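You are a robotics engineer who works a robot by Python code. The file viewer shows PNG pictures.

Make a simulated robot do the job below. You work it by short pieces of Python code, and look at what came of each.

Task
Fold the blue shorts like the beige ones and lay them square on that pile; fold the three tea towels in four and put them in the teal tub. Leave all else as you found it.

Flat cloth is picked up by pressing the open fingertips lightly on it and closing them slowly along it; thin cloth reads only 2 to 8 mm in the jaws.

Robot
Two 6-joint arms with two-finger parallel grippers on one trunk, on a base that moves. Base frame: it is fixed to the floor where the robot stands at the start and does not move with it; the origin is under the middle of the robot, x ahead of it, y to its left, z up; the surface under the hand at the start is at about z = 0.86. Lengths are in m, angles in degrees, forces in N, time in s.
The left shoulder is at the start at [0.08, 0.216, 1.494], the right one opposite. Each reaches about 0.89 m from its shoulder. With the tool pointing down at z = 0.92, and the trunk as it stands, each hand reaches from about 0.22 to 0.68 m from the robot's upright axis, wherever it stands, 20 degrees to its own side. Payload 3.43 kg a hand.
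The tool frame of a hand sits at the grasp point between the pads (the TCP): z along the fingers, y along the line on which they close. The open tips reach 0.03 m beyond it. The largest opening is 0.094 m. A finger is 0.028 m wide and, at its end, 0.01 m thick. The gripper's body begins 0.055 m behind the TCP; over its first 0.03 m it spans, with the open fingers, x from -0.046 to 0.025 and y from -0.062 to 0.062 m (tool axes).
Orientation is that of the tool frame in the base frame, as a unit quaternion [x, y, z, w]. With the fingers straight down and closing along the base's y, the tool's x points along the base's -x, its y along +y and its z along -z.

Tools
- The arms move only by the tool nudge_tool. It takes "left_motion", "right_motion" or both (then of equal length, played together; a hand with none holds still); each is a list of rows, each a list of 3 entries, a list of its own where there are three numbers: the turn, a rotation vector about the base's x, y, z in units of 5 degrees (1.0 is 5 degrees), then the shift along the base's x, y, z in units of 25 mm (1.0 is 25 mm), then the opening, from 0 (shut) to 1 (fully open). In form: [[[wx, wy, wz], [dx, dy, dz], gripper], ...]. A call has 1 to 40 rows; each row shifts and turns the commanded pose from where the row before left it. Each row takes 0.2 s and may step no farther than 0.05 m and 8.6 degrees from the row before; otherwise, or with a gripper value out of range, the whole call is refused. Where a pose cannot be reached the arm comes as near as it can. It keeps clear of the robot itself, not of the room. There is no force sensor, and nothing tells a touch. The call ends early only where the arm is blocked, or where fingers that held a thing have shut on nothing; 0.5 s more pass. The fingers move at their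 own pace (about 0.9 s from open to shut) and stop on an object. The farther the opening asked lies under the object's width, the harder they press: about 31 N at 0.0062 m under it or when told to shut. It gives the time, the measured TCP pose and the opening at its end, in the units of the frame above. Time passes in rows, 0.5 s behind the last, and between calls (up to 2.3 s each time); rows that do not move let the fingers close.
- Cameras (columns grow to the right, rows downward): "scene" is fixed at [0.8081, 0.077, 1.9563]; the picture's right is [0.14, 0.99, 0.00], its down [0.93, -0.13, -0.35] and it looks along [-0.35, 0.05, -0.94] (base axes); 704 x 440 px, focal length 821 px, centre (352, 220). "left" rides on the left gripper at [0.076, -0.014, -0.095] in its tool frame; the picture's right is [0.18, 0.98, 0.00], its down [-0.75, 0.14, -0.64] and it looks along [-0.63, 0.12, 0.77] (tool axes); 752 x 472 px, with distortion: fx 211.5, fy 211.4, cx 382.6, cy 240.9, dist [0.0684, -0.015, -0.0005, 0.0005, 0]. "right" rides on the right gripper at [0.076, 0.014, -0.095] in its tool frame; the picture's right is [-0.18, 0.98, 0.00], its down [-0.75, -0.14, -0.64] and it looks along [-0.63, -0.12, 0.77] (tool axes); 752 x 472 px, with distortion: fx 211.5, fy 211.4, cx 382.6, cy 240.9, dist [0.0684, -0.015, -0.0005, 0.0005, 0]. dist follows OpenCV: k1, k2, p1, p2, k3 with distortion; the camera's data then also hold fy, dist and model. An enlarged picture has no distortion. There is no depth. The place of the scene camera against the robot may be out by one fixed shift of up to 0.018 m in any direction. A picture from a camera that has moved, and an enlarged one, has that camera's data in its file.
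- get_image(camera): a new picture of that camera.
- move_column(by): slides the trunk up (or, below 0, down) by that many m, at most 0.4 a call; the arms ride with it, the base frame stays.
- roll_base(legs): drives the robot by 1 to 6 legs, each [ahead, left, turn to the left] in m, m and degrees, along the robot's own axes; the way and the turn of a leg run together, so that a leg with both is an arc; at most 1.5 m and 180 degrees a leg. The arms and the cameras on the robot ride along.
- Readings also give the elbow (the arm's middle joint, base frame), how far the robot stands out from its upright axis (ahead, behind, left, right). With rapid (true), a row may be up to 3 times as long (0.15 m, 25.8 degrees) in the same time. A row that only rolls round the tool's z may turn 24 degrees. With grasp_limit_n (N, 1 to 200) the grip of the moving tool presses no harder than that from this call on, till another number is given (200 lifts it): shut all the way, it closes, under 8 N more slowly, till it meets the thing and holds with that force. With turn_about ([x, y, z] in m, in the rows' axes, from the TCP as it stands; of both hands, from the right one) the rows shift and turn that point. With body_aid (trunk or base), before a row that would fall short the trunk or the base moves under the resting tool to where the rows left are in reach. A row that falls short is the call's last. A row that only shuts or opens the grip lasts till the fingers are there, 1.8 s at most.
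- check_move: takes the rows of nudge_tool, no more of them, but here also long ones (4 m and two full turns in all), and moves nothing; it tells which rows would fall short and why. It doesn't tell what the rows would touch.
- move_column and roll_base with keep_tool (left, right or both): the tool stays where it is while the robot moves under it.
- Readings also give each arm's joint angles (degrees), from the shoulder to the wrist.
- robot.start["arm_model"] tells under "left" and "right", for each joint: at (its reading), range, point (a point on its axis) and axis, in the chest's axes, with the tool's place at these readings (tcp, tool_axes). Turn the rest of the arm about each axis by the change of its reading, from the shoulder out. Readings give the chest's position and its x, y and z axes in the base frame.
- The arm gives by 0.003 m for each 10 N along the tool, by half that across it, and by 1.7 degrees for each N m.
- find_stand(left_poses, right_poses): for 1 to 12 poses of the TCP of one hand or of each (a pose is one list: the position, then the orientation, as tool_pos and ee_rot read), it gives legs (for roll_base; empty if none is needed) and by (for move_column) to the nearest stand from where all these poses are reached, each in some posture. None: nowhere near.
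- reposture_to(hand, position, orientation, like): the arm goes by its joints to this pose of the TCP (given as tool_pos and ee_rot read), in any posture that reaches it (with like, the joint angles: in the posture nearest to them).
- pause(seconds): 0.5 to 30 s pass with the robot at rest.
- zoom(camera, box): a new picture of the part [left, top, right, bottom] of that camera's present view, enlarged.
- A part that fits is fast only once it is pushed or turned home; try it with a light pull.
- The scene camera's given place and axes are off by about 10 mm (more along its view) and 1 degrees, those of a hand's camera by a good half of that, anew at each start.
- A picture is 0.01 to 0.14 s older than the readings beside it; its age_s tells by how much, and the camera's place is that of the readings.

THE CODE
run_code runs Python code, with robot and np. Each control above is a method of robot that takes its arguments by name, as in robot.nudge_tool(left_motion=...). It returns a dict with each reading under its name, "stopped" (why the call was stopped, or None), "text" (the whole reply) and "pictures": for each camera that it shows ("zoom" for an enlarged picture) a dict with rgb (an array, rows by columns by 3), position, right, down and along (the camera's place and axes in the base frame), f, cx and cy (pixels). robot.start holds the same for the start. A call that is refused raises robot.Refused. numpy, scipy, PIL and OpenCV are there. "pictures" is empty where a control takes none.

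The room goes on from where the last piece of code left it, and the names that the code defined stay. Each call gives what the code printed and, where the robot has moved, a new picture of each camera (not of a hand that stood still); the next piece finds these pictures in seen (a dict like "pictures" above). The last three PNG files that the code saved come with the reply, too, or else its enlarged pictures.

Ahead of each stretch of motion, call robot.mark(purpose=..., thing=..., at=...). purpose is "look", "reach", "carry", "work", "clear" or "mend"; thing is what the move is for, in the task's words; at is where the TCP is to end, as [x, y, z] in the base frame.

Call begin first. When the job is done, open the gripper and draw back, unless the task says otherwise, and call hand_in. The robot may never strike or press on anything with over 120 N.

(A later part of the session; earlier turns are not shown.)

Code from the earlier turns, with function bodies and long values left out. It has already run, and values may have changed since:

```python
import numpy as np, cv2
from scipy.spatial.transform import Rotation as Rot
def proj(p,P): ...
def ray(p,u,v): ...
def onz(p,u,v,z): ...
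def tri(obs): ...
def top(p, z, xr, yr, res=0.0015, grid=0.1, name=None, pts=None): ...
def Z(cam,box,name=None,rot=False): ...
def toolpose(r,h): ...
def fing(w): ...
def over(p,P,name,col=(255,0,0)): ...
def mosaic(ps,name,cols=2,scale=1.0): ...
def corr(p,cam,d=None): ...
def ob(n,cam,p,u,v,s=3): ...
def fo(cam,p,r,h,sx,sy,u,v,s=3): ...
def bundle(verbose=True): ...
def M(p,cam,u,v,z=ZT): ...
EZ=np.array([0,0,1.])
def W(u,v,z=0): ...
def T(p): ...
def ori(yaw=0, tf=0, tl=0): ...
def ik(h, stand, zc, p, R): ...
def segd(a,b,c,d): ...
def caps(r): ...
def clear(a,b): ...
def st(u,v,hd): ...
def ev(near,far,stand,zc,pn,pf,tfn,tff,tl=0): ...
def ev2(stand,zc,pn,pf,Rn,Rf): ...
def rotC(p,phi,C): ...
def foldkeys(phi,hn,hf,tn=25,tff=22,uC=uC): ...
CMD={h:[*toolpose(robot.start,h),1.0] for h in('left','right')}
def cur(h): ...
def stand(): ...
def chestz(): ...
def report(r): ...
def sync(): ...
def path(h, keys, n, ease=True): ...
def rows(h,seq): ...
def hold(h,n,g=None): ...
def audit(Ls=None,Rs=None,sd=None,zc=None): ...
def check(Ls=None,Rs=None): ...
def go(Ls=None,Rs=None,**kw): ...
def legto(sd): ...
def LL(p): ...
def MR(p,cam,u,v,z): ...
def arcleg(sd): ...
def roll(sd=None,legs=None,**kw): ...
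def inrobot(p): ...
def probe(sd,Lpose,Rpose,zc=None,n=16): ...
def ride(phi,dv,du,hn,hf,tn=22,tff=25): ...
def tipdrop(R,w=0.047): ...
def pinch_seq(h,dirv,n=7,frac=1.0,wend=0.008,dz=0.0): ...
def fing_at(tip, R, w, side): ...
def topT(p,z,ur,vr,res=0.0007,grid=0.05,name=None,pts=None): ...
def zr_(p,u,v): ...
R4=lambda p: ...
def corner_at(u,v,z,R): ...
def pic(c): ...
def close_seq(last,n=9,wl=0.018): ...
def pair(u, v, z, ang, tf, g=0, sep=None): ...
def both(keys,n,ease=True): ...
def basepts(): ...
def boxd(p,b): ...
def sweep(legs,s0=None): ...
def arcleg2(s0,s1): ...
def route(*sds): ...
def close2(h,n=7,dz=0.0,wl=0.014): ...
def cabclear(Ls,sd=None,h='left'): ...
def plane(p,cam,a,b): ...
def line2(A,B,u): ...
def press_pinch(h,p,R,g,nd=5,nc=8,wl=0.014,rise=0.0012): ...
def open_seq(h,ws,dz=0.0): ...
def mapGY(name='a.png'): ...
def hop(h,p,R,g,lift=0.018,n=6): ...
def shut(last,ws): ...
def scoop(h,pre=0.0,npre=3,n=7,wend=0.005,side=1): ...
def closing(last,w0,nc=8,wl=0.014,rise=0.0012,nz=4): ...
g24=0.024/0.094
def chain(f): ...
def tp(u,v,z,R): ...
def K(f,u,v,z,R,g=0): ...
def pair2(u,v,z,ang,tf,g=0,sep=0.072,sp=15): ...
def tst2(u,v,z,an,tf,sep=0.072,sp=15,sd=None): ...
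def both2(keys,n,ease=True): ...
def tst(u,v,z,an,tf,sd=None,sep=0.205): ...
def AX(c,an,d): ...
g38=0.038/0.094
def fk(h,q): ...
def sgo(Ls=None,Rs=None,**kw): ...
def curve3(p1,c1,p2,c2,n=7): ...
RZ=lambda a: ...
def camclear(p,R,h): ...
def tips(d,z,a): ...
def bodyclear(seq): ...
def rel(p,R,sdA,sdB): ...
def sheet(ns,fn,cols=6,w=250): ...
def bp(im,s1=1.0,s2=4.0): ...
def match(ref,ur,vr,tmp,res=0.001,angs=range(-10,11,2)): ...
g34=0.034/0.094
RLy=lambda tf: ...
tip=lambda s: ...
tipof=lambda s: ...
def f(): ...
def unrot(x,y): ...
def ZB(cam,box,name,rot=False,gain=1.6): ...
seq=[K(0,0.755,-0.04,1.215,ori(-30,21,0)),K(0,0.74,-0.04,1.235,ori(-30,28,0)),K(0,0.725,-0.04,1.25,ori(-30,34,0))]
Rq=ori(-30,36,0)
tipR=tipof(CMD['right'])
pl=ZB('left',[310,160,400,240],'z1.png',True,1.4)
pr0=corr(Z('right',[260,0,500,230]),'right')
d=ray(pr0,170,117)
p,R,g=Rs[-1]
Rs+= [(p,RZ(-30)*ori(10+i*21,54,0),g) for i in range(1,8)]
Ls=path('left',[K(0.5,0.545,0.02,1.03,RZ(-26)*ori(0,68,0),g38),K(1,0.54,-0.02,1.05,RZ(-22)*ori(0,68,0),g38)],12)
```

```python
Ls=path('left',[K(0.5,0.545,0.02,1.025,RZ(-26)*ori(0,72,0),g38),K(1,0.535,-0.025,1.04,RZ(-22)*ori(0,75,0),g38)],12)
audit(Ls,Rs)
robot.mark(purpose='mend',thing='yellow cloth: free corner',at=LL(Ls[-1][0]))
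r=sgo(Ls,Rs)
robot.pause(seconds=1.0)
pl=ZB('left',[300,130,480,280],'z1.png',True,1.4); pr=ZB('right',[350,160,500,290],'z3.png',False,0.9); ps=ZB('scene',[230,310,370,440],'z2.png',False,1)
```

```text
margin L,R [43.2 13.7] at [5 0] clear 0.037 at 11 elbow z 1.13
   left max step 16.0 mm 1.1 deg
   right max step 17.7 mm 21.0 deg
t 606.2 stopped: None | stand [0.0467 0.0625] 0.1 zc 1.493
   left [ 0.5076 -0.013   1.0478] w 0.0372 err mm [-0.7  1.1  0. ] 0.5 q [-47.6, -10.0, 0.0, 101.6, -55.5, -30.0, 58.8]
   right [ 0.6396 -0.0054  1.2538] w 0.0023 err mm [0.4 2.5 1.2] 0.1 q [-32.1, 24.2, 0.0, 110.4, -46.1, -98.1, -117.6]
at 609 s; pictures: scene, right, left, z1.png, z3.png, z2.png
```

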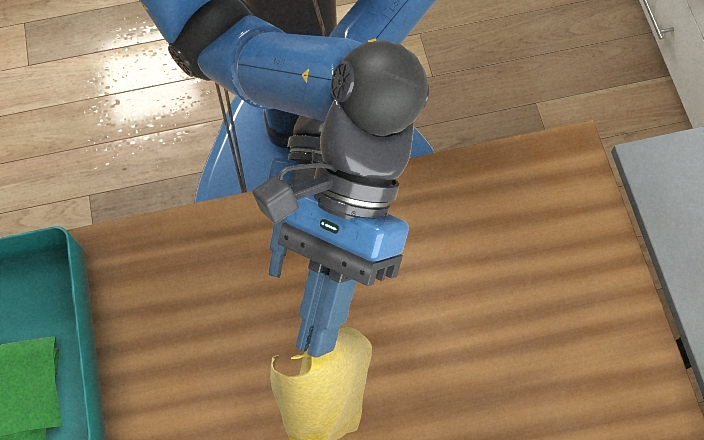

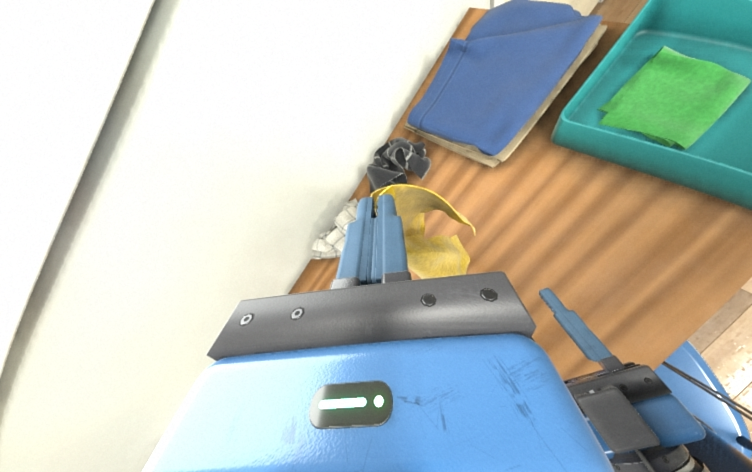

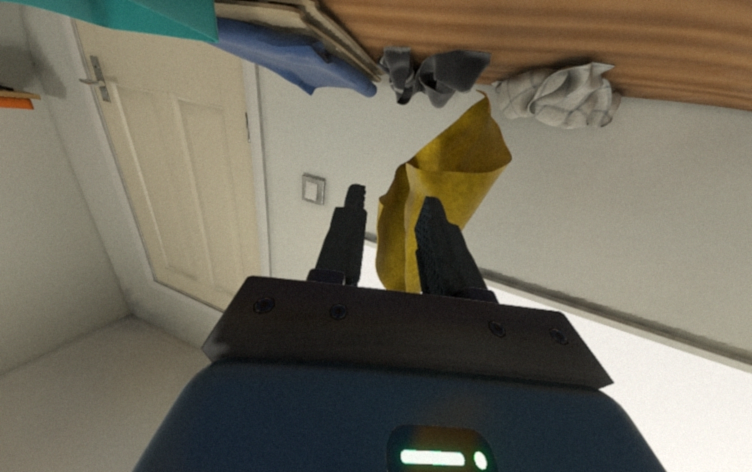

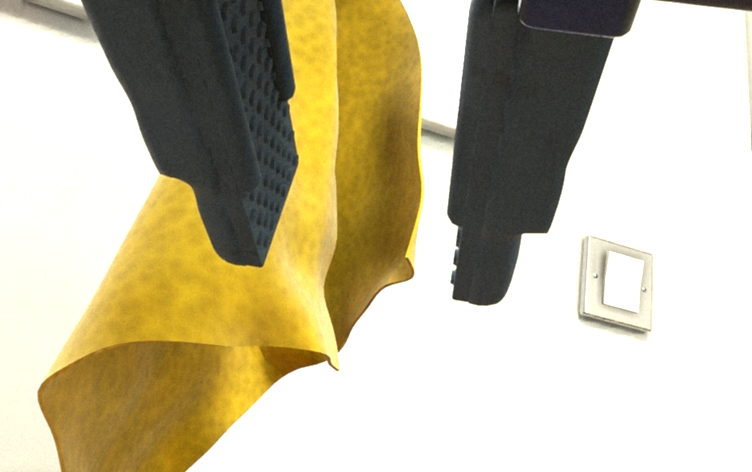

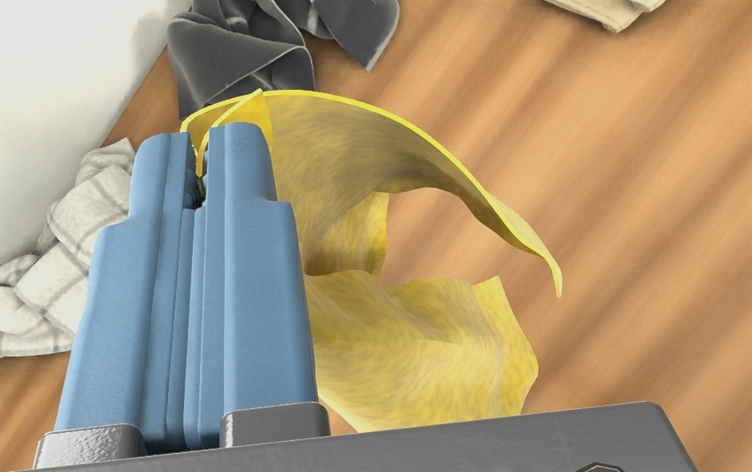

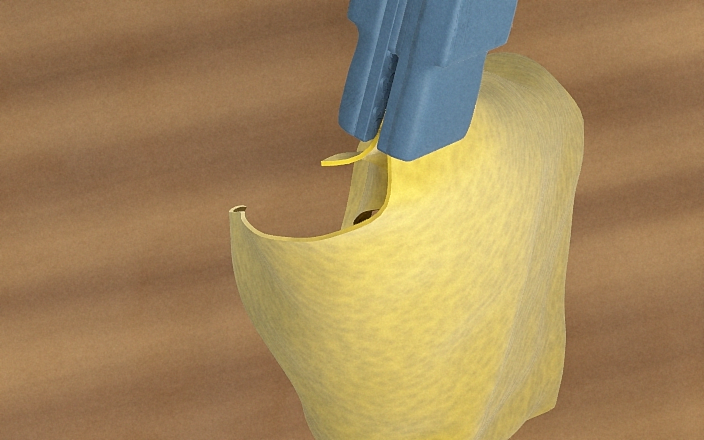

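```python
X,e=tri([(pl,*unrot(408,260)),(pr,560,297)]); print('FR',T(X),e)
X,e=tri([(pl,*unrot(338,370)),(pr,498,276)]); print('NL',T(X),e)
for x in curve3(pr,[(498,276),(515,315),(535,352),(538,372),(528,395),(522,414)],pl,[unrot(*q) for q in[(338,370),(330,360),(322,351),(290,347),(240,345),(180,342),(130,342),(80,352),(40,390)]],6): print('low',x)
for x in curve3(pr,[(560,297),(556,270),(535,238),(485,195),(420,135),(350,103)],pl,[unrot(*q) for q in[(408,260),(415,240),(420,200),(418,130),(419,60),(405,10)]],6): print('FRedge',x)
for x in curve3(pr,[(560,297),(545,258),(500,237),(465,203),(430,187),(388,193)],pl,[unrot(*q) for q in[(408,260),(413,272),(400,280),(380,290),(360,318),(340,348)]],6): print('FRlow',x)
X,e=tri([(ps,557,407),(pl,*unrot(62,440))]); print(T(X),e)
X,e=tri([(ps,583,130),(pl,*unrot(40,392))]); print(T(X),e)
X,e=tri([(ps,520,55),(pl,*unrot(130,342))]); print(T(X),e)
```

```text
FR [ 0.6181 -0.0568  1.0554] [0.004440992876687251, 0.004440992876687204]
NL [ 0.6495 -0.0507  1.0185] [0.0019446643710368846, 0.0019446643710369171]
low (array([ 0.6494, -0.0486,  1.0216]), 0.0)
low (array([ 0.6336, -0.0392,  1.022 ]), 0.0002)
low (array([ 0.6184, -0.031 ,  1.0202]), 0.0)
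low (array([ 0.6126, -0.025 ,  1.0191]), 0.0001)
low (array([ 0.6103, -0.0146,  1.0172]), 0.0001)
low (array([ 0.6076, -0.0064,  1.0157]), 0.0003)
FRedge (array([ 0.6089, -0.0457,  1.1357]), 0.0001)
FRedge (array([ 0.616 , -0.0527,  1.1241]), 0.0)
FRedge (array([ 0.6275, -0.0579,  1.1191]), 0.0)
FRedge (array([ 0.6397, -0.057 ,  1.1487]), 0.0)
FRedge (array([ 0.6586, -0.0589,  1.1676]), 0.0001)
FRedge (array([ 0.6702, -0.0542,  1.189 ]), 0.0009)
FRlow (array([ 0.6212, -0.0536,  1.0425]), 0.0)
FRlow (array([ 0.6334, -0.0624,  1.0501]), 0.0)
FRlow (array([ 0.6536, -0.0607,  1.044 ]), 0.0001)
FRlow (array([ 0.6738, -0.0647,  1.0441]), 0.0001)
FRlow (array([ 0.6941, -0.0639,  1.0331]), 0.0001)
FRlow (array([ 0.7072, -0.0588,  1.0318]), 0.0071)
[0.7085 0.0238 0.9772] [0.00952780465499293, 0.009527804654992904]
[0.6222 0.04   0.995 ] [0.003373511332769724, 0.0033735113327697137]
[0.5951 0.0221 1.011 ] [0.005061190848128307, 0.005061190848128328]
at 609 s; pictures: none, as the robot has not moved
```

```python
Ra=RZ(-14)*ori(0,72,0)
Ls=path('left',[K(0.5,0.595,-0.05,1.074,Ra,g34),K(1,0.642,-0.061,1.062,Ra,g34)],9)
audit(Ls,None)
robot.mark(purpose='mend',thing='yellow cloth: free corner',at=LL(Ls[-1][0]))
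r=sgo(Ls,None)
pl=ZB('left',[300,130,480,280],'z1.png',True,1.6); pr=ZB('right',[380,170,540,290],'z3.png',False,0.9)
```

```text
margin L,R [46. 17.] at [0 0] clear -0.006 at 3 elbow z 1.129
   left max step 19.1 mm 2.4 deg
Traceback (most recent call last):
  File "code235", line 6, in <module>
    r=sgo(Ls,None)
  File "code125", line 6, in sgo
    if 'every row is in reach' not in t: raise RuntimeError(t[:600])
                                         ^^^^^^^^^^^^^^^^^^^^^^^^^^^
RuntimeError: left hand would fall short: row 4 (row 4: the arm would meet the other arm; short by 0.018 m and 2.0 degrees; another posture of the arm reaches the last pose; with body_aid the robot looks for a place from which the rows are in reach)
at 610 s; pictures: scene
```

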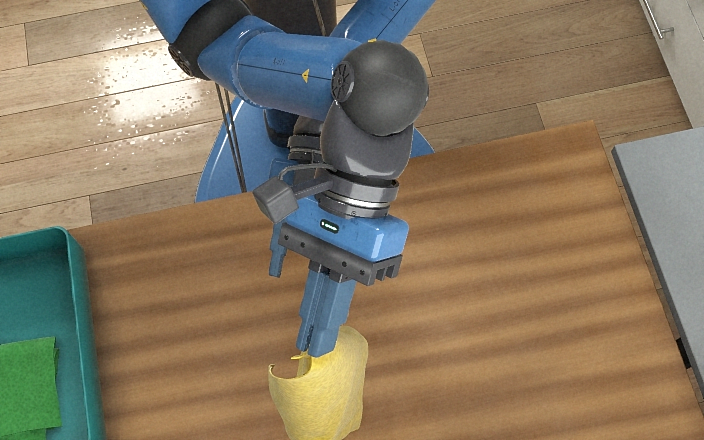

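```python
sd=stand(); zc=chestz(); b=ik('right',sd,zc,*CMD['right'][:2])
for az in(-14,-22,-30):
  for tl in(72,80,88):
    R=RZ(az)*ori(0,tl,0); o=[]
    for d in(-0.08,-0.04,0):
        q=AX((0.642,-0.061),az,d); a=ik('left',sd,zc,tp(*q,1.062,R),R); o.append((round(float(a['m'])),round(float(clear(a,b)),3)))
    print(az,tl,o,a['q'].round(0))
pl=ZB('left',[300,130,480,280],'z1.png',True,1.4); pr=ZB('right',[350,160,500,290],'z3.png',False,0.9)
```

```text
-14 72 [(48, -0.005), (54, 0.009), (61, 0.019)] [-44.   9.   0.  86. -51. -37.  54.]
-14 80 [(53, 0.009), (58, 0.026), (57, 0.039)] [-44.   8.   0.  82. -71. -32.  73.]
-14 88 [(56, 0.031), (57, 0.041), (50, 0.05)] [-45.   9.   0.  75. -96. -31.  99.]
-22 72 [(44, 0.023), (51, 0.027), (58, 0.035)] [-40.   7.   0.  89. -36. -30.  37.]
-22 80 [(49, 0.044), (55, 0.05), (59, 0.054)] [-40.   6.   0.  84. -59. -21.  61.]
-22 88 [(55, 0.061), (60, 0.068), (53, 0.073)] [ -40.    6.    0.   78. -100.  -18.  101.]
-30 72 [(43, 0.053), (49, 0.05), (57, 0.052)] [-35.   6.   0.  90. -12. -25.  12.]
-30 80 [(47, 0.076), (54, 0.074), (61, 0.074)] [-35.   5.   0.  86. -26. -12.  26.]
-30 88 [(53, 0.098), (54, 0.097), (43, 0.092)] [ -35.    5.    0.   80. -121.   -6.  121.]
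at 613 s; pictures: z1.png, z3.png
```

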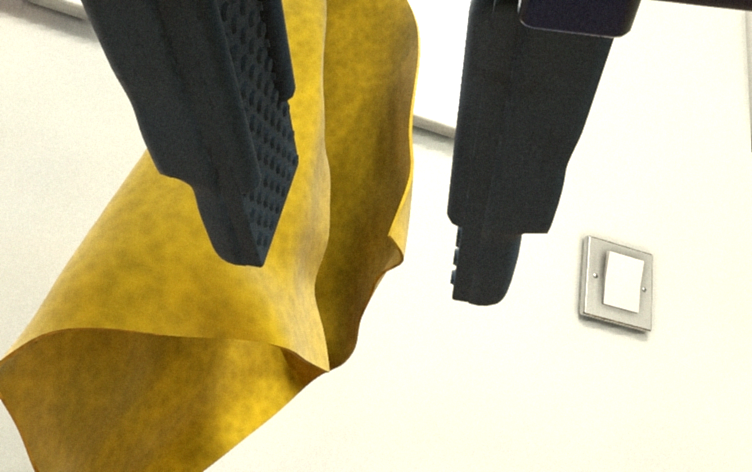

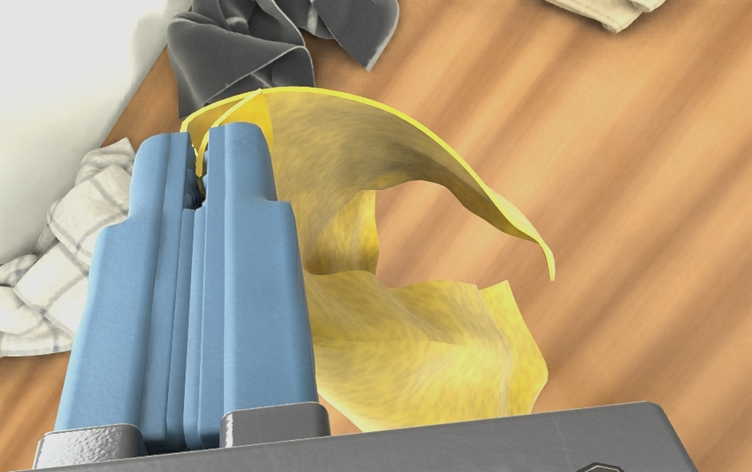

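```python
X,e=tri([(pl,*unrot(388,236)),(pr,552,280)]); print('FR',T(X),e)
Ra=RZ(-23)*ori(0,76,0)
Ls=path('left',[K(0.5,0.598,-0.046,1.070,Ra,g34),K(1,0.645,-0.063,1.062,Ra,g34)],9)
audit(Ls,None)
robot.mark(purpose='mend',thing='yellow cloth: free corner',at=LL(Ls[-1][0]))
r=sgo(Ls,None)
pl=ZB('left',[300,130,480,280],'z1.png',True,1.6); pr=ZB('right',[380,170,540,290],'z3.png',False,0.9)
```

```text
FR [ 0.6243 -0.055   1.064 ] [0.0003773546923040352, 0.000377354692304033]
margin L,R [46.1 17. ] at [0 0] clear 0.03 at 3 elbow z 1.129
   left max step 18.3 mm 0.4 deg
t 615.1 stopped: None | stand [0.0468 0.0625] 0.1 zc 1.493
   left [ 0.6179 -0.05    1.0689] w 0.0343 err mm [-0.5  1.6 -0.4] 0.2 q [-39.2, 6.4, 0.0, 87.1, -42.6, -23.9, 44.3]
   right [ 0.6398 -0.0056  1.2536] w 0.0023 err mm [0.6 2.4 1. ] 0.2 q [-32.1, 24.2, 0.0, 110.4, -46.1, -98.1, -117.5]
at 616 s; pictures: scene, left, z1.png, z3.png
```

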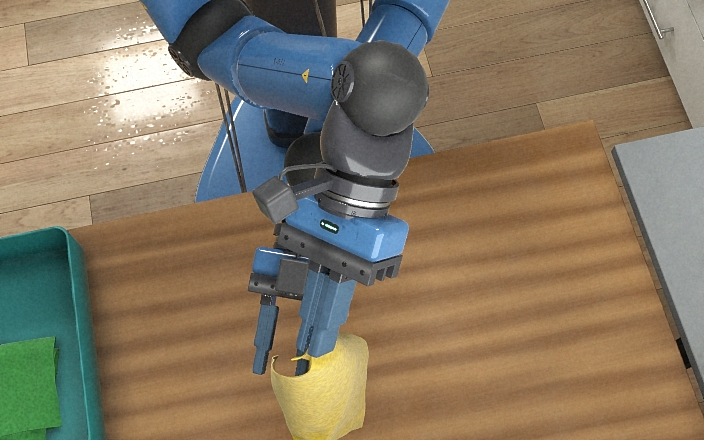

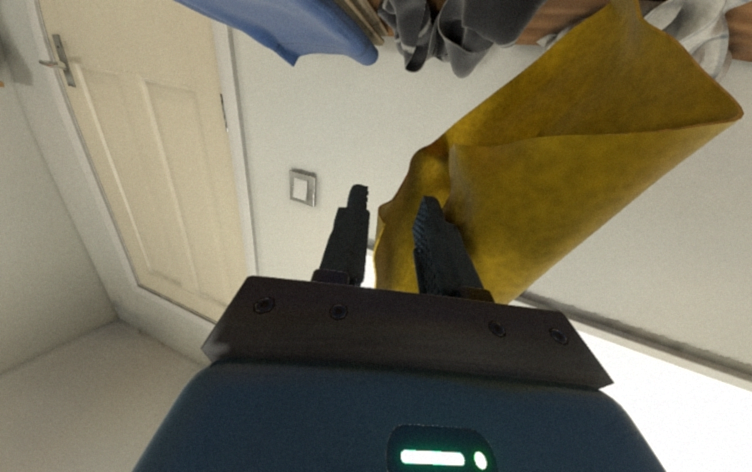

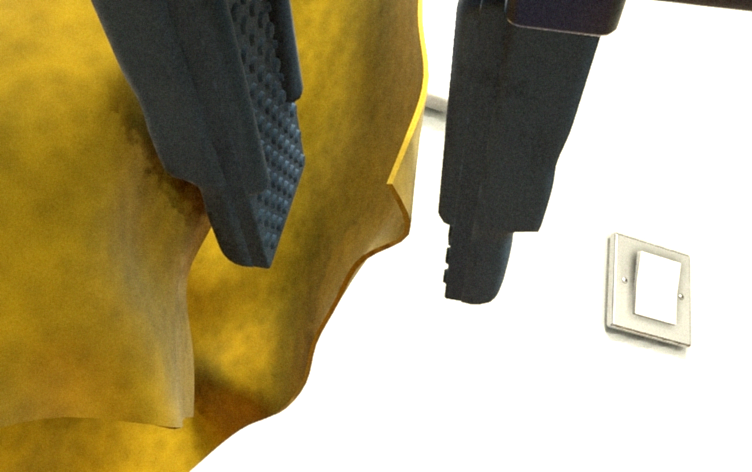

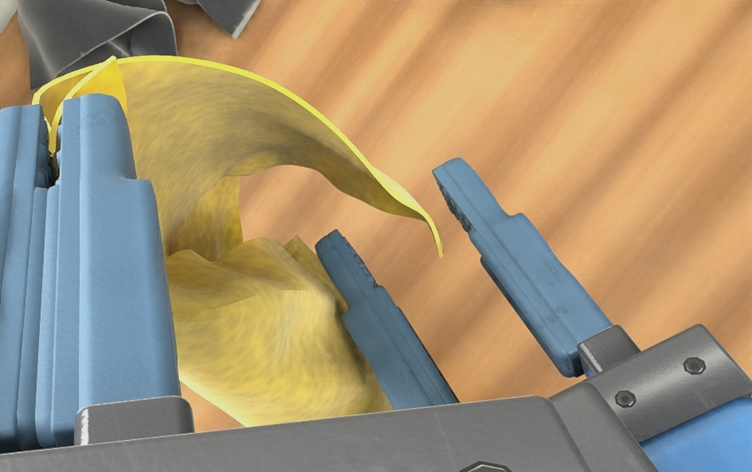

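```python
Ls=path('left',[K(0.5,0.651,-0.067,1.066,Ra,0.026/0.094),K(1,0.651,-0.067,1.066,Ra,0.014/0.094)],4)
Ls+=[(Ls[-1][0],Ra,0)]*3
robot.mark(purpose='mend',thing='yellow cloth: grip the free corner',at=LL(Ls[-1][0]))
r=sgo(Ls,None)
pr=ZB('right',[380,170,540,290],'z3.png',False,0.9)
# plan the spread and the laying on the table
sd=stand(); zc=chestz()
def tR(u,v,z,R,h): 
    a=ik(h,sd,zc,tp(u,v,z,R),R); return round(float(a['m'])),a['q'].round(0).tolist()
for yaw in(-90,-120,-135):
    print(yaw,tR(0.56,-0.04,1.15,ori(yaw,35),'right'),tR(0.56,-0.04,0.88,ori(yaw,0),'right'))
```

```text
t 617.7 stopped: None | stand [0.0468 0.0625] 0.1 zc 1.493
   left [ 0.6237 -0.0543  1.0729] w 0.0018 err mm [-0.7  1.2 -0.4] 0.3 q [-39.1, 7.5, 0.0, 86.3, -41.7, -24.2, 43.4]
   right [ 0.6396 -0.0054  1.2537] w 0.0023 err mm [0.4 2.5 1.1] 0.2 q [-32.1, 24.2, 0.0, 110.4, -46.1, -98.1, -117.5]
-90 (12, [-21.0, 6.0, 0.0, 131.0, -12.0, -103.0, 104.0]) (25, [-15.0, 15.0, 0.0, 75.0, -0.0, -90.0, 105.0])
-120 (12, [-21.0, 6.0, 0.0, 131.0, -12.0, -103.0, 134.0]) (25, [-15.0, 15.0, 0.0, 75.0, -0.0, -90.0, 135.0])
-135 (12, [-21.0, 6.0, 0.0, 131.0, -12.0, -103.0, 149.0]) (22, [-15.0, 15.0, 0.0, 75.0, -0.0, -90.0, 150.0])
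at 618 s; pictures: scene, left, z3.png
```

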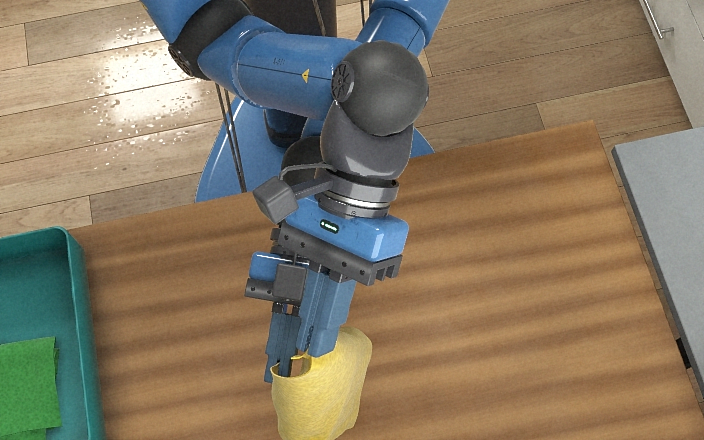

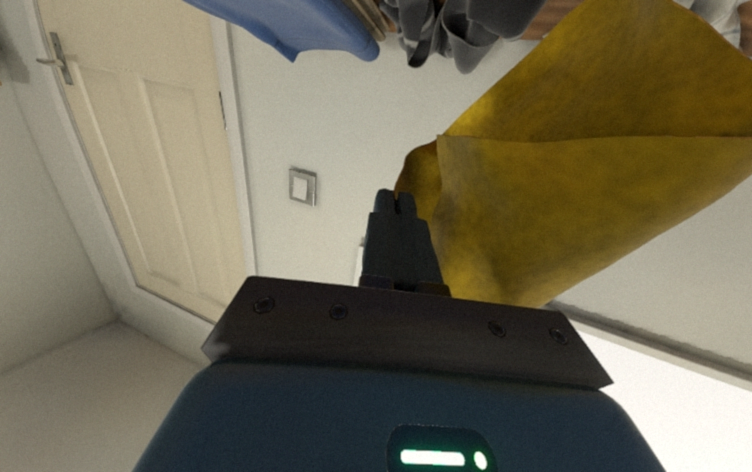

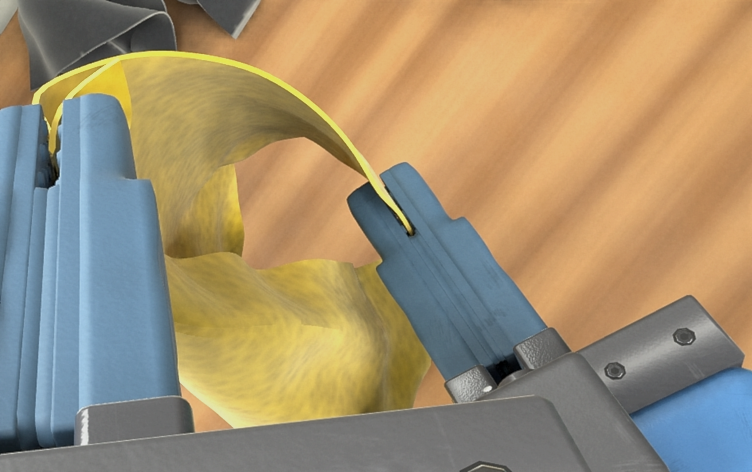

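```python
pR,_,_=CMD['right']
Rs1=[(pR,RZ(-30)*ori(157-i*22,54,0),0) for i in range(1,12)]   # to -85
Ls1=path('left',[K(0.35,0.615,-0.04,1.068,RZ(-32)*ori(0,74,0)),K(0.7,0.605,0.035,1.08,RZ(-55)*ori(0,68,0)),K(1,0.63,0.10,1.11,RZ(-68)*ori(-8,58,0))],11)
audit(Ls1,Rs1)
print([round(float(np.linalg.norm(tipof(a)-tipof(b))),3) for a,b in zip(Ls1,Rs1)])
def PK(f,u,v,z,ang,tfl,tfr,sep,azr,yr,g=0,azl=None):
    a=np.radians(ang); l=np.array([-np.sin(a),np.cos(a)])*sep/2
    azl=ang if azl is None else azl
    return K(f,u+l[0],v+l[1],z,RZ(azl)*ori(-90+ang-azl,tfl),g),K(f,u-l[0],v-l[1],z,RZ(azr)*ori(yr-azr,tfr),g)
def two(keys,n,ease=True): return path('left',[k[0] for k in keys],n,ease),path('right',[k[1] for k in keys],n,ease)
def f():
    CMD['left']=list(Ls1[-1]); CMD['right']=list(Rs1[-1])
    return two([PK(0.5,0.59,0.07,1.15,-12,42,44,0.19,0,-112,azl=-25),PK(1,0.51,0.10,1.135,-22,38,38,0.197,10,-112,azl=-22)],12)
Ls2,Rs2=chain(f)
audit(Ls1+Ls2,Rs1+Rs2)
print([round(float(np.linalg.norm(tipof(a)-tipof(b))),3) for a,b in zip(Ls2,Rs2)])
def f():
    CMD['left']=list(Ls2[-1]); CMD['right']=list(Rs2[-1])
    a,b=two([PK(0.2,0.50,0.11,1.085,-25,33,33,0.197,12,-114),PK(0.6,0.56,0.065,0.96,-38,25,15,0.197,10,-120,azl=-30),PK(1,0.645,-0.01,0.878,-48,36,5,0.197,10,-125,azl=-28)],16)
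    audit(a,b); return a,b
Ls3,Rs3=chain(f)
```

```text
margin L,R [29.9 17. ] at [10  6] clear 0.044 at 0 elbow z 1.13
   left max step 30.4 mm 8.4 deg
   right max step 0.0 mm 22.0 deg
[0.176, 0.176, 0.175, 0.174, 0.173, 0.171, 0.173, 0.174, 0.174, 0.175, 0.176]
margin L,R [13.   6.1] at [22 22] clear 0.044 at 0 elbow z 1.129
   left max step 30.4 mm 11.1 deg
   right max step 23.5 mm 22.0 deg
[0.169, 0.165, 0.166, 0.172, 0.181, 0.19, 0.196, 0.2, 0.202, 0.201, 0.199, 0.197]
margin L,R [13.8  6.8] at [0 0] clear 0.036 at 15 elbow z 1.129
   left max step 36.0 mm 3.3 deg
   right max step 28.8 mm 4.1 deg
at 618 s; pictures: none, as the robot has not moved
```

```python
def f():
    CMD['left']=list(Ls1[-1]); CMD['right']=list(Rs1[-1])
    return two([PK(0.58,0.585,0.07,1.15,-12,42,44,0.182,0,-112,azl=-28),PK(1,0.52,0.10,1.14,-22,38,39,0.194,10,-112,azl=-22)],14,ease=False)
Ls2,Rs2=chain(f)
audit(Ls1+Ls2,Rs1+Rs2)
print([round(float(np.linalg.norm(tipof(a)-tipof(b))),3) for a,b in zip(Ls2,Rs2)])
robot.mark(purpose='mend',thing='yellow cloth: spread it between both hands',at=LL(Ls2[-1][0]))
r=sgo(Ls1+Ls2,Rs1+Rs2)
ps=ZB('scene',[250,130,560,380],'z2.png',False,1)
```

```text
margin L,R [14.1  6.8] at [24 24] clear 0.044 at 0 elbow z 1.129
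   left max step 30.4 mm 8.9 deg
   right max step 18.5 mm 22.0 deg
[0.167, 0.162, 0.16, 0.161, 0.165, 0.17, 0.176, 0.181, 0.186, 0.19, 0.192, 0.194, 0.194, 0.194]
Traceback (most recent call last):
  File "code240", line 9, in <module>
    r=sgo(Ls1+Ls2,Rs1+Rs2)
  File "code125", line 7, in sgo
    return go(Ls,Rs,**kw)
  File "code17", line 69, in go
    r=robot.nudge_tool(**kw)
Refused: row 12 steps farther than a row can; nothing moved
at 619 s; pictures: scene
```

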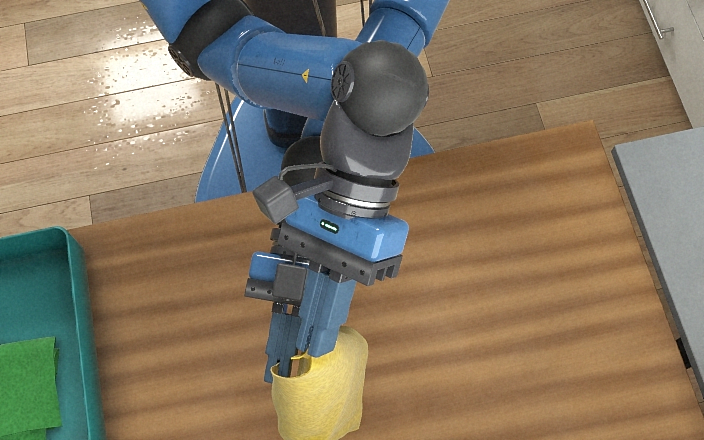

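```python
def fit(Ls=None,Rs=None):
    seqs={h:s for h,s in(('left',Ls),('right',Rs)) if s}; n=len(next(iter(seqs.values()))); out={h:[] for h in seqs}; prev={h:tuple(CMD[h]) for h in seqs}
    for i in range(n):
        k=1
        for h,s in seqs.items():
            p0,R0,_=prev[h]; p,R,_=s[i]; rv=(R0.inv()*R).as_rotvec(); a=np.degrees(np.linalg.norm(rv)); d=np.linalg.norm(p-p0)
            lim=23.9 if (d<1e-7 and np.hypot(rv[0],rv[1])<1e-6) else 8.55
            k=max(k,int(np.ceil(a/lim)),int(np.ceil(d/0.0495)))
        for h,s in seqs.items():
            p0,R0,g0=prev[h]; p,R,g=s[i]; rv=(R0.inv()*R).as_rotvec()
            for j in range(1,k+1): out[h].append((p0+(p-p0)*j/k,R0*Rot.from_rotvec(rv*j/k),g0+(g-g0)*j/k if k>1 else g))
            prev[h]=s[i]
    return out.get('left'),out.get('right')
_sgo=sgo
def fgo(Ls=None,Rs=None,**kw):
    a,b=fit(Ls,Rs); return _sgo(a,b,**kw)
robot.mark(purpose='mend',thing='yellow cloth: spread it between both hands',at=LL(Ls2[-1][0]))
r=fgo(Ls1+Ls2,Rs1+Rs2)
ps=ZB('scene',[250,130,560,380],'z2.png',False,1)
```

```text
t 624.7 stopped: None | stand [0.0467 0.0625] 0.1 zc 1.493
   left [0.5371 0.1966 1.1635] w 0.0018 err mm [-2.1 -0.4 -0.1] 0.4 q [-6.4, 0.7, 0.0, 133.3, 9.9, -97.1, -101.2]
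   right [0.465  0.0103 1.1644] w 0.0023 err mm [-0.4  3.5  1.1] 0.8 q [-33.2, -6.1, 0.0, 140.2, -13.8, -96.8, 138.5]
at 625 s; pictures: scene, right, left, z2.png
```

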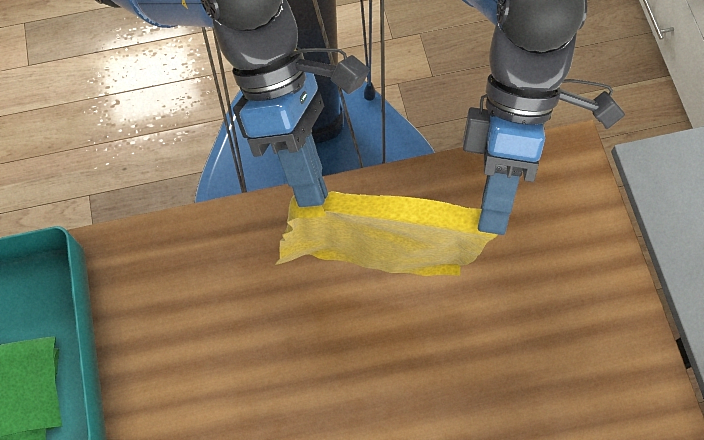

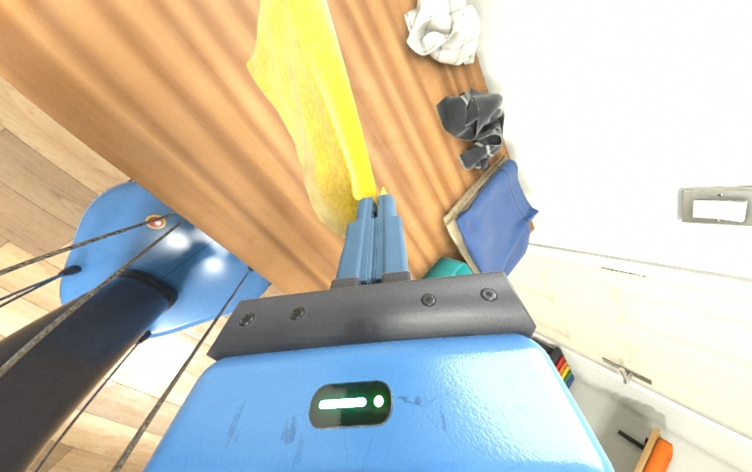

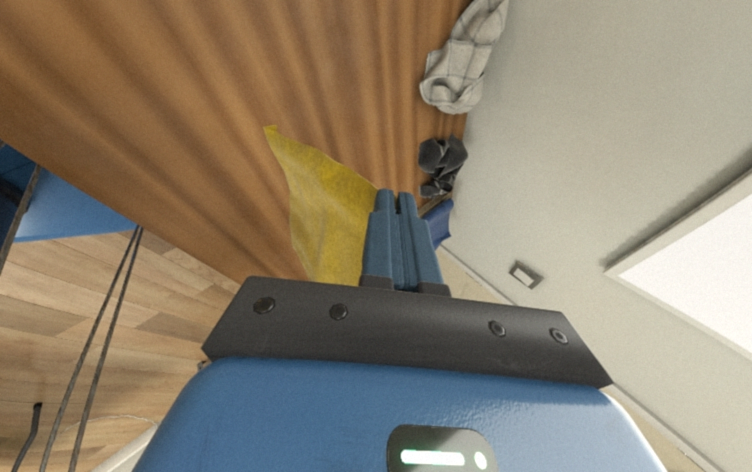

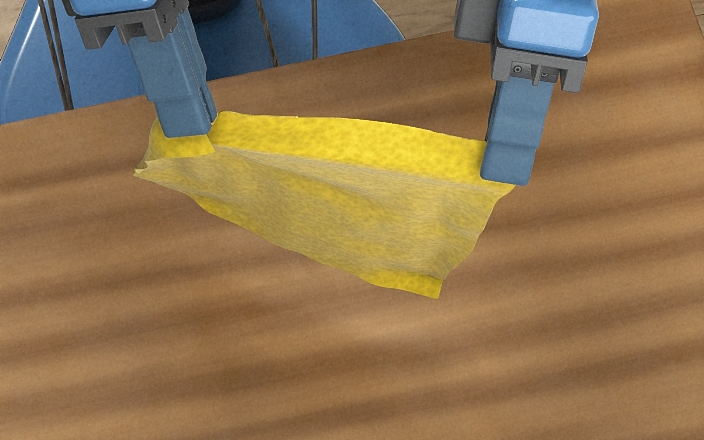

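```python
robot.pause(seconds=1.0)
Ls3,Rs3=two([PK(0.2,0.51,0.105,1.085,-25,33,33,0.196,12,-114),PK(0.6,0.57,0.06,0.955,-38,25,15,0.196,10,-120,azl=-30),PK(1,0.655,-0.02,0.876,-48,36,5,0.196,10,-125,azl=-28)],16)
audit(Ls3,Rs3)
robot.mark(purpose='mend',thing='yellow cloth: lay it flat on the table',at=LL(Ls3[-1][0]))
r=fgo(Ls3,Rs3)
```

```text
margin L,R [15.1  7.6] at [0 0] clear 0.035 at 15 elbow z 1.129
   left max step 36.5 mm 3.3 deg
   right max step 29.5 mm 4.0 deg
t 633.0 stopped: None | stand [0.0468 0.0625] 0.1 zc 1.493
   left [0.7099 0.0536 0.8986] w 0.0018 err mm [-2.3 -0.5 -1.7] 0.9 q [-19.3, 30.4, 0.0, 41.7, 8.7, -37.6, -124.1]
   right [ 0.5814 -0.0823  0.9071] w 0.0026 err mm [1.5 3.9 1.2] 0.9 q [-8.7, 13.7, 0.0, 76.2, 0.7, -84.1, 133.2]
at 633 s; pictures: scene, right, left
```

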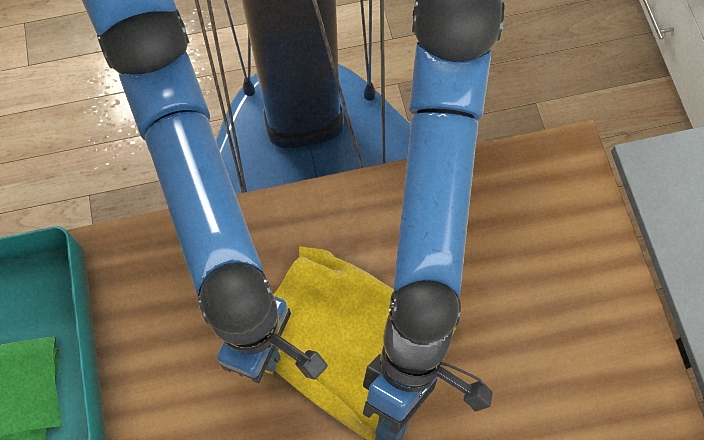

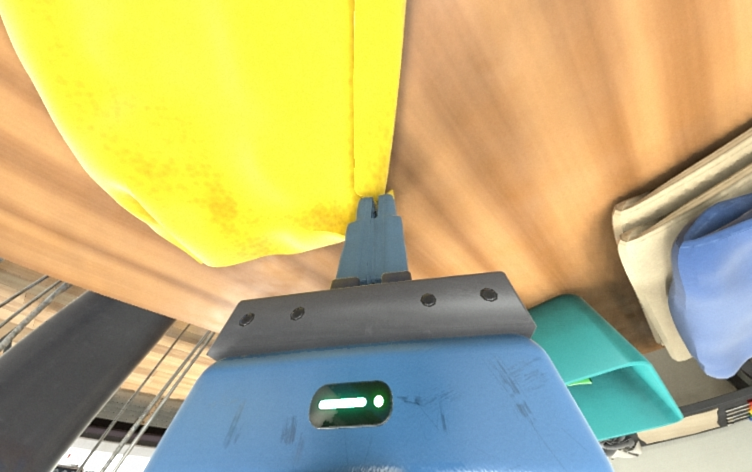

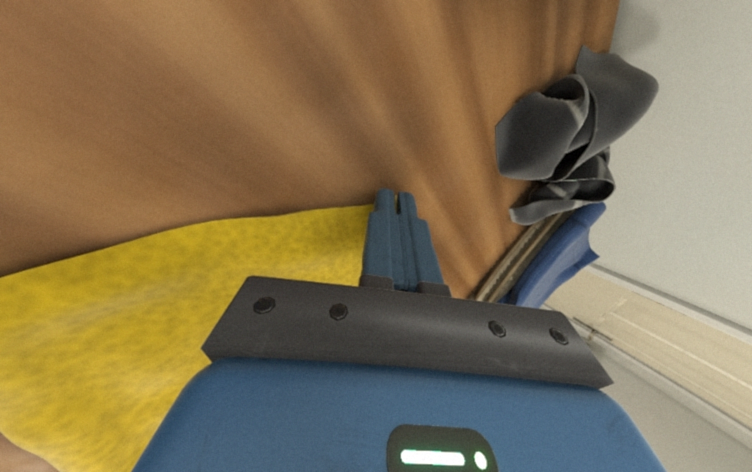

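```python
pL,RL_,_=CMD['left']; pR,RR_,_=CMD['right']
Ls=[(pL,RL_,0.2),(pL,RL_,g24)]; Rs=[(pR-EZ*0.003,RR_,0.2),(pR-EZ*0.005,RR_,g24)]
def f():
    CMD['left']=list(Ls[-1]); CMD['right']=list(Rs[-1])
    a=path('left',[K(0.3,0.73,0.05,0.915,RL_,g34),K(1,0.52,0.16,0.97,RZ(10)*ori(-80,10),g34)],11)
    b=path('right',[K(0.3,0.595,-0.10,0.90,RR_,g34),K(1,0.60,-0.125,0.95,ori(-65,5),g34)],11)
    return a,b
a,b=chain(f); Ls+=a; Rs+=b
audit(Ls,Rs)
robot.mark(purpose='mend',thing='yellow cloth: let go, to take it by its two near corners',at=LL(Ls[-1][0]))
r=fgo(Ls,Rs)
topT(corr(pic('scene'),'scene'),0.861,(0.36,0.72),(-0.2,0.26),0.0007,0.05,'t1.png')
```

```text
margin L,R [15.  18.1] at [12 12] clear 0.034 at 1 elbow z 1.134
   left max step 42.9 mm 13.6 deg
   right max step 10.7 mm 11.4 deg
t 637.0 stopped: None | stand [0.0467 0.0625] 0.1 zc 1.493
   left [0.5138 0.1603 0.9991] w 0.0348 err mm [-1.2  1.1 -0.4] 0.5 q [-19.3, 3.6, 0.0, 105.3, -4.7, -99.9, -51.5]
   right [ 0.5976 -0.123   0.9808] w 0.0341 err mm [0.1 2.  0.9] 0.1 q [-3.8, 16.0, 0.0, 86.1, -0.2, -97.1, 68.7]
at 637 s; pictures: scene, right, left, t1.png
```

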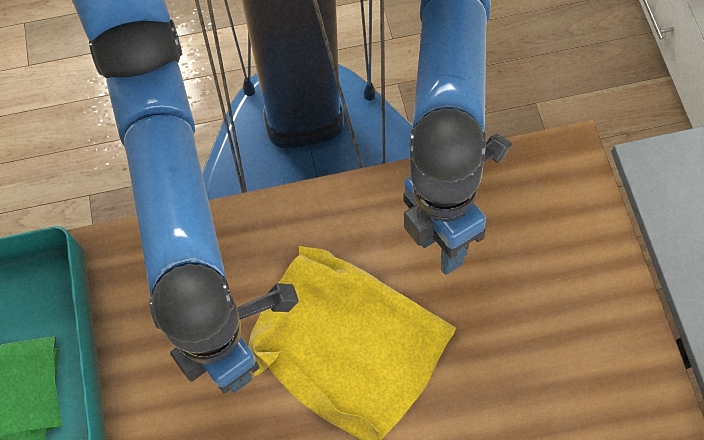

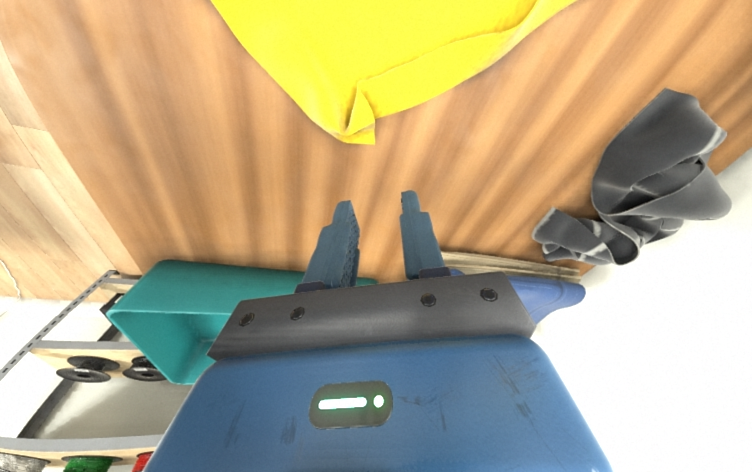

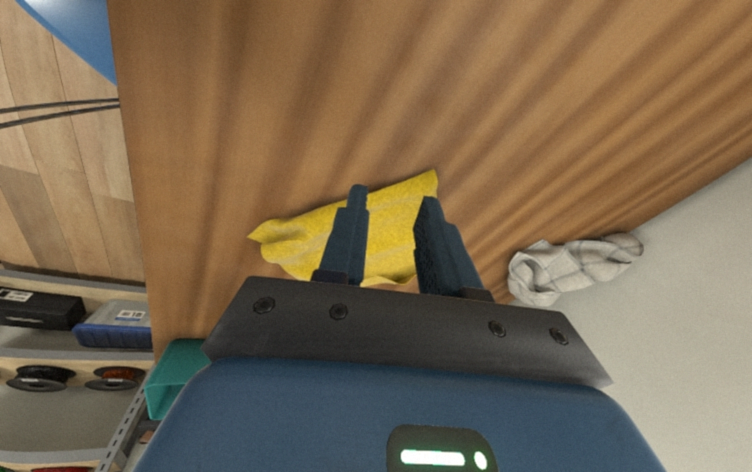

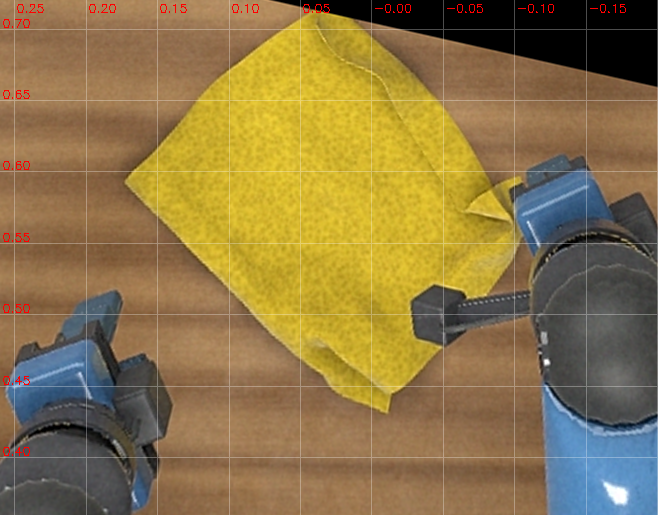

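```python
ps=ZB('scene',[235,235,385,385],'z2.png',False,1); pr=ZB('right',[260,40,440,160],'z3.png',False,0.8); pl=ZB('left',[235,190,345,290],'z1.png',False,1)
```

```text
at 637 s; pictures: z2.png, z3.png, z1.png
```

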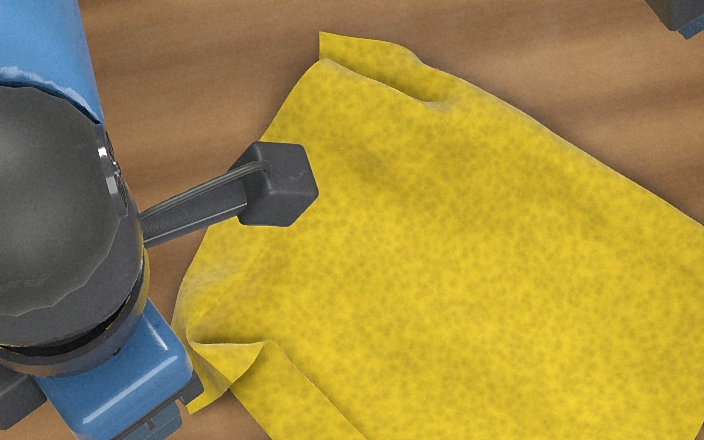

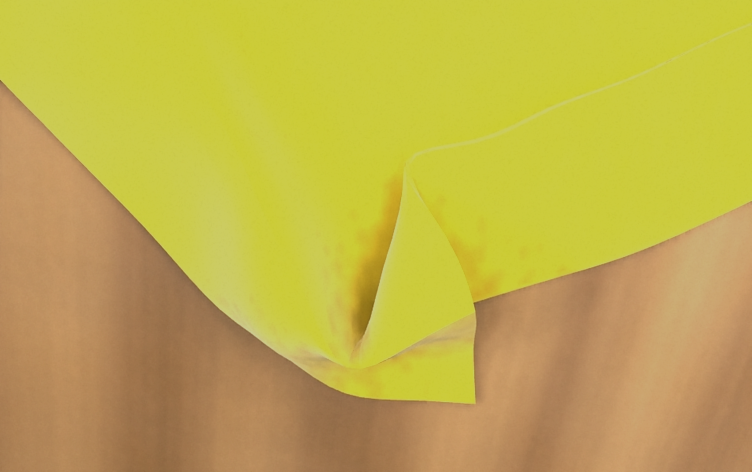

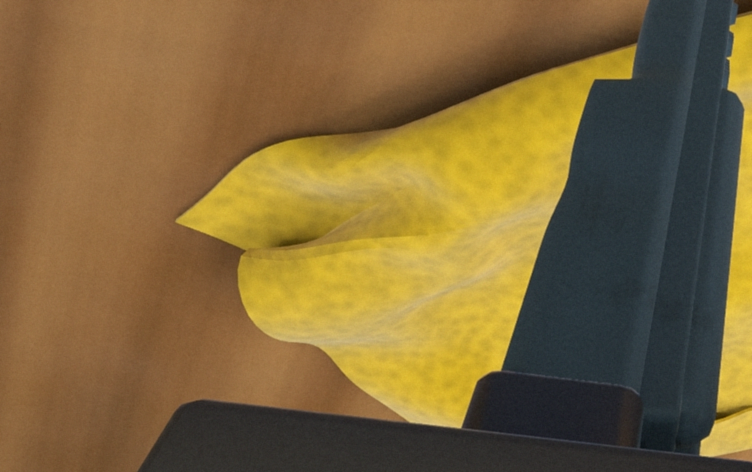

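```python
RLa=ori(-30,0,0); RRa=ori(85,0,0)
Ls=path('left',[K(0.6,0.46,0.04,0.93,RZ(5)*ori(-42,3),g34),K(1,0.4485,0.017,0.885,RLa,g34)],18)
Rs=path('right',[K(0.6,0.58,-0.115,0.93,ori(25,2),g34),K(1,0.569,-0.099,0.89,RRa,g34)],18,ease=False)
audit(Ls,Rs)
robot.mark(purpose='mend',thing='yellow cloth: its two near corners',at=LL(Ls[-1][0]))
r=fgo(Ls,Rs)
pl=corr(pic('left'),'left'); pr=corr(pic('right'),'right')
topT(pl,0.863,(0.40,0.50),(-0.04,0.07),0.00025,0.01,'t1.png'); topT(pr,0.863,(0.52,0.62),(-0.14,-0.04),0.00025,0.01,'t2.png')
```

```text
margin L,R [13.7 17.1] at [4 4] clear 0.031 at 17 elbow z 1.134
   left max step 15.8 mm 3.9 deg
   right max step 7.6 mm 8.3 deg
t 641.1 stopped: None | stand [0.0468 0.0625] 0.1 zc 1.493
   left [0.448  0.0183 0.9147] w 0.0348 err mm [-0.6  1.2 -0.3] 0.4 q [-39.0, 9.0, 0.0, 83.9, 0.0, -92.9, 9.4]
   right [ 0.5696 -0.0971  0.9204] w 0.0341 err mm [0.5 2.  0.4] 0.3 q [-7.4, 14.6, 0.0, 77.4, -0.3, -92.0, -77.6]
at 641 s; pictures: scene, right, left, t1.png, t2.png
```

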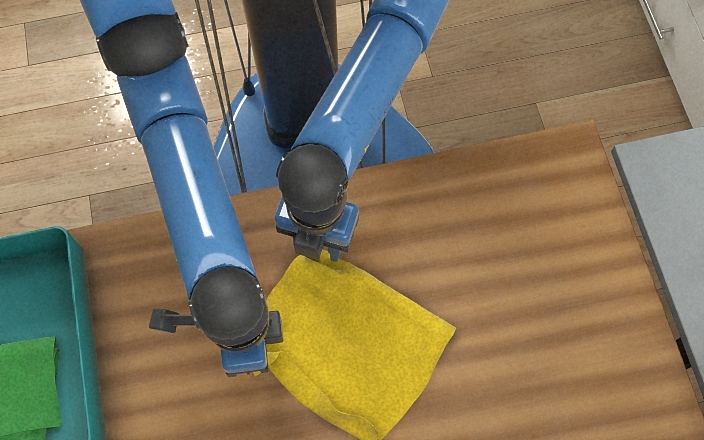

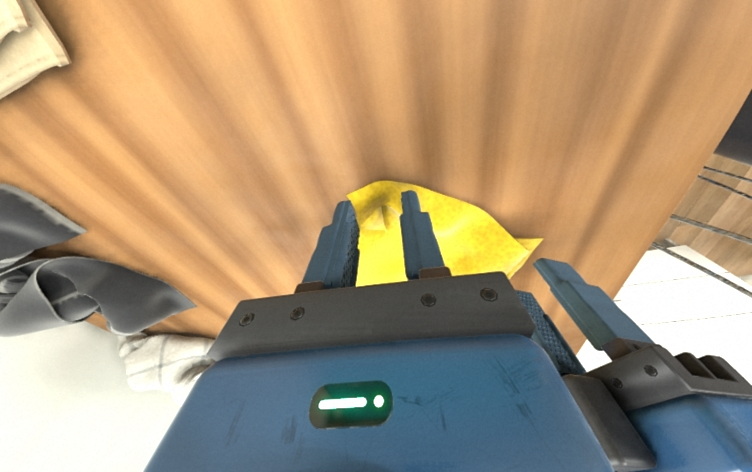

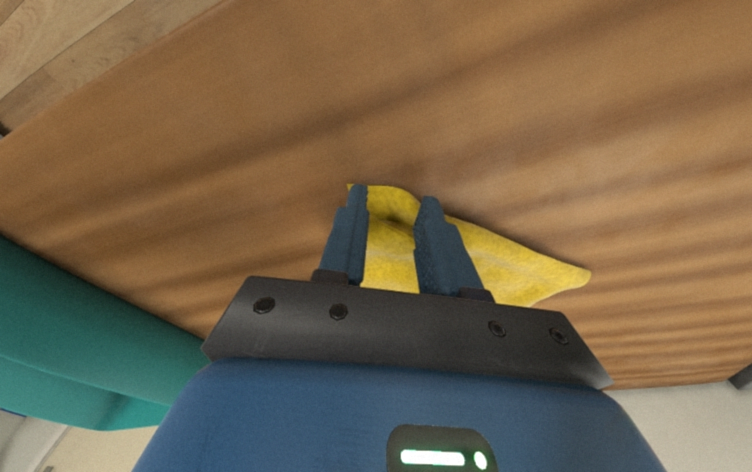

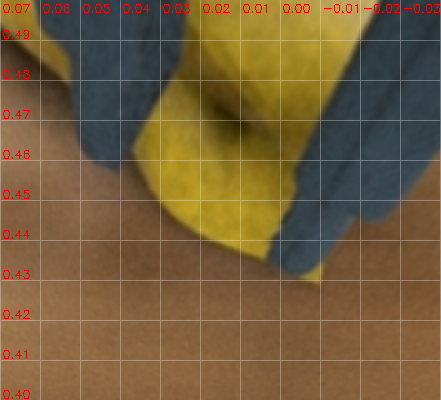

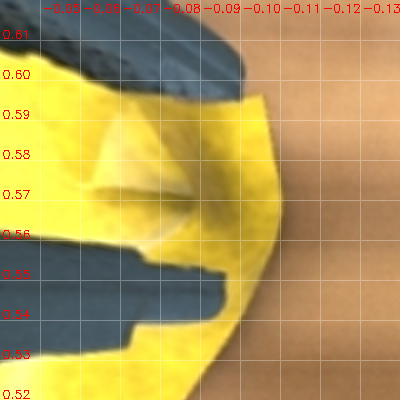

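```python
Ls=press_pinch('left',tp(0.4505,0.014,0.8586,RLa),RLa,g34,nd=4,rise=0.0008)
Rs=press_pinch('right',tp(0.569,-0.0995,0.8584,RRa),RRa,g34,nd=4,rise=0.0008)
robot.mark(purpose='mend',thing='yellow cloth: pinch its two near corners',at=LL(Ls[-1][0]))
r=fgo(Ls,Rs)
pl=ZB('left',[300,140,480,280],'z1.png',False,1); pr=ZB('right',[290,140,470,280],'z3.png',False,0.85)
```

```text
t 655.7 stopped: None | stand [0.0468 0.0625] 0.1 zc 1.493
   left [0.4499 0.0147 0.8924] w 0.0044 err mm [-0.7  0.6  3. ] 0.5 q [-39.2, 9.9, 0.0, 78.6, 0.0, -88.1, 9.4]
   right [ 0.5693 -0.0967  0.8922] w 0.0049 err mm [0.  2.8 3. ] 0.6 q [-7.4, 15.2, 0.0, 71.3, -0.2, -86.3, -77.9]
at 656 s; pictures: scene, right, left, z1.png, z3.png
```

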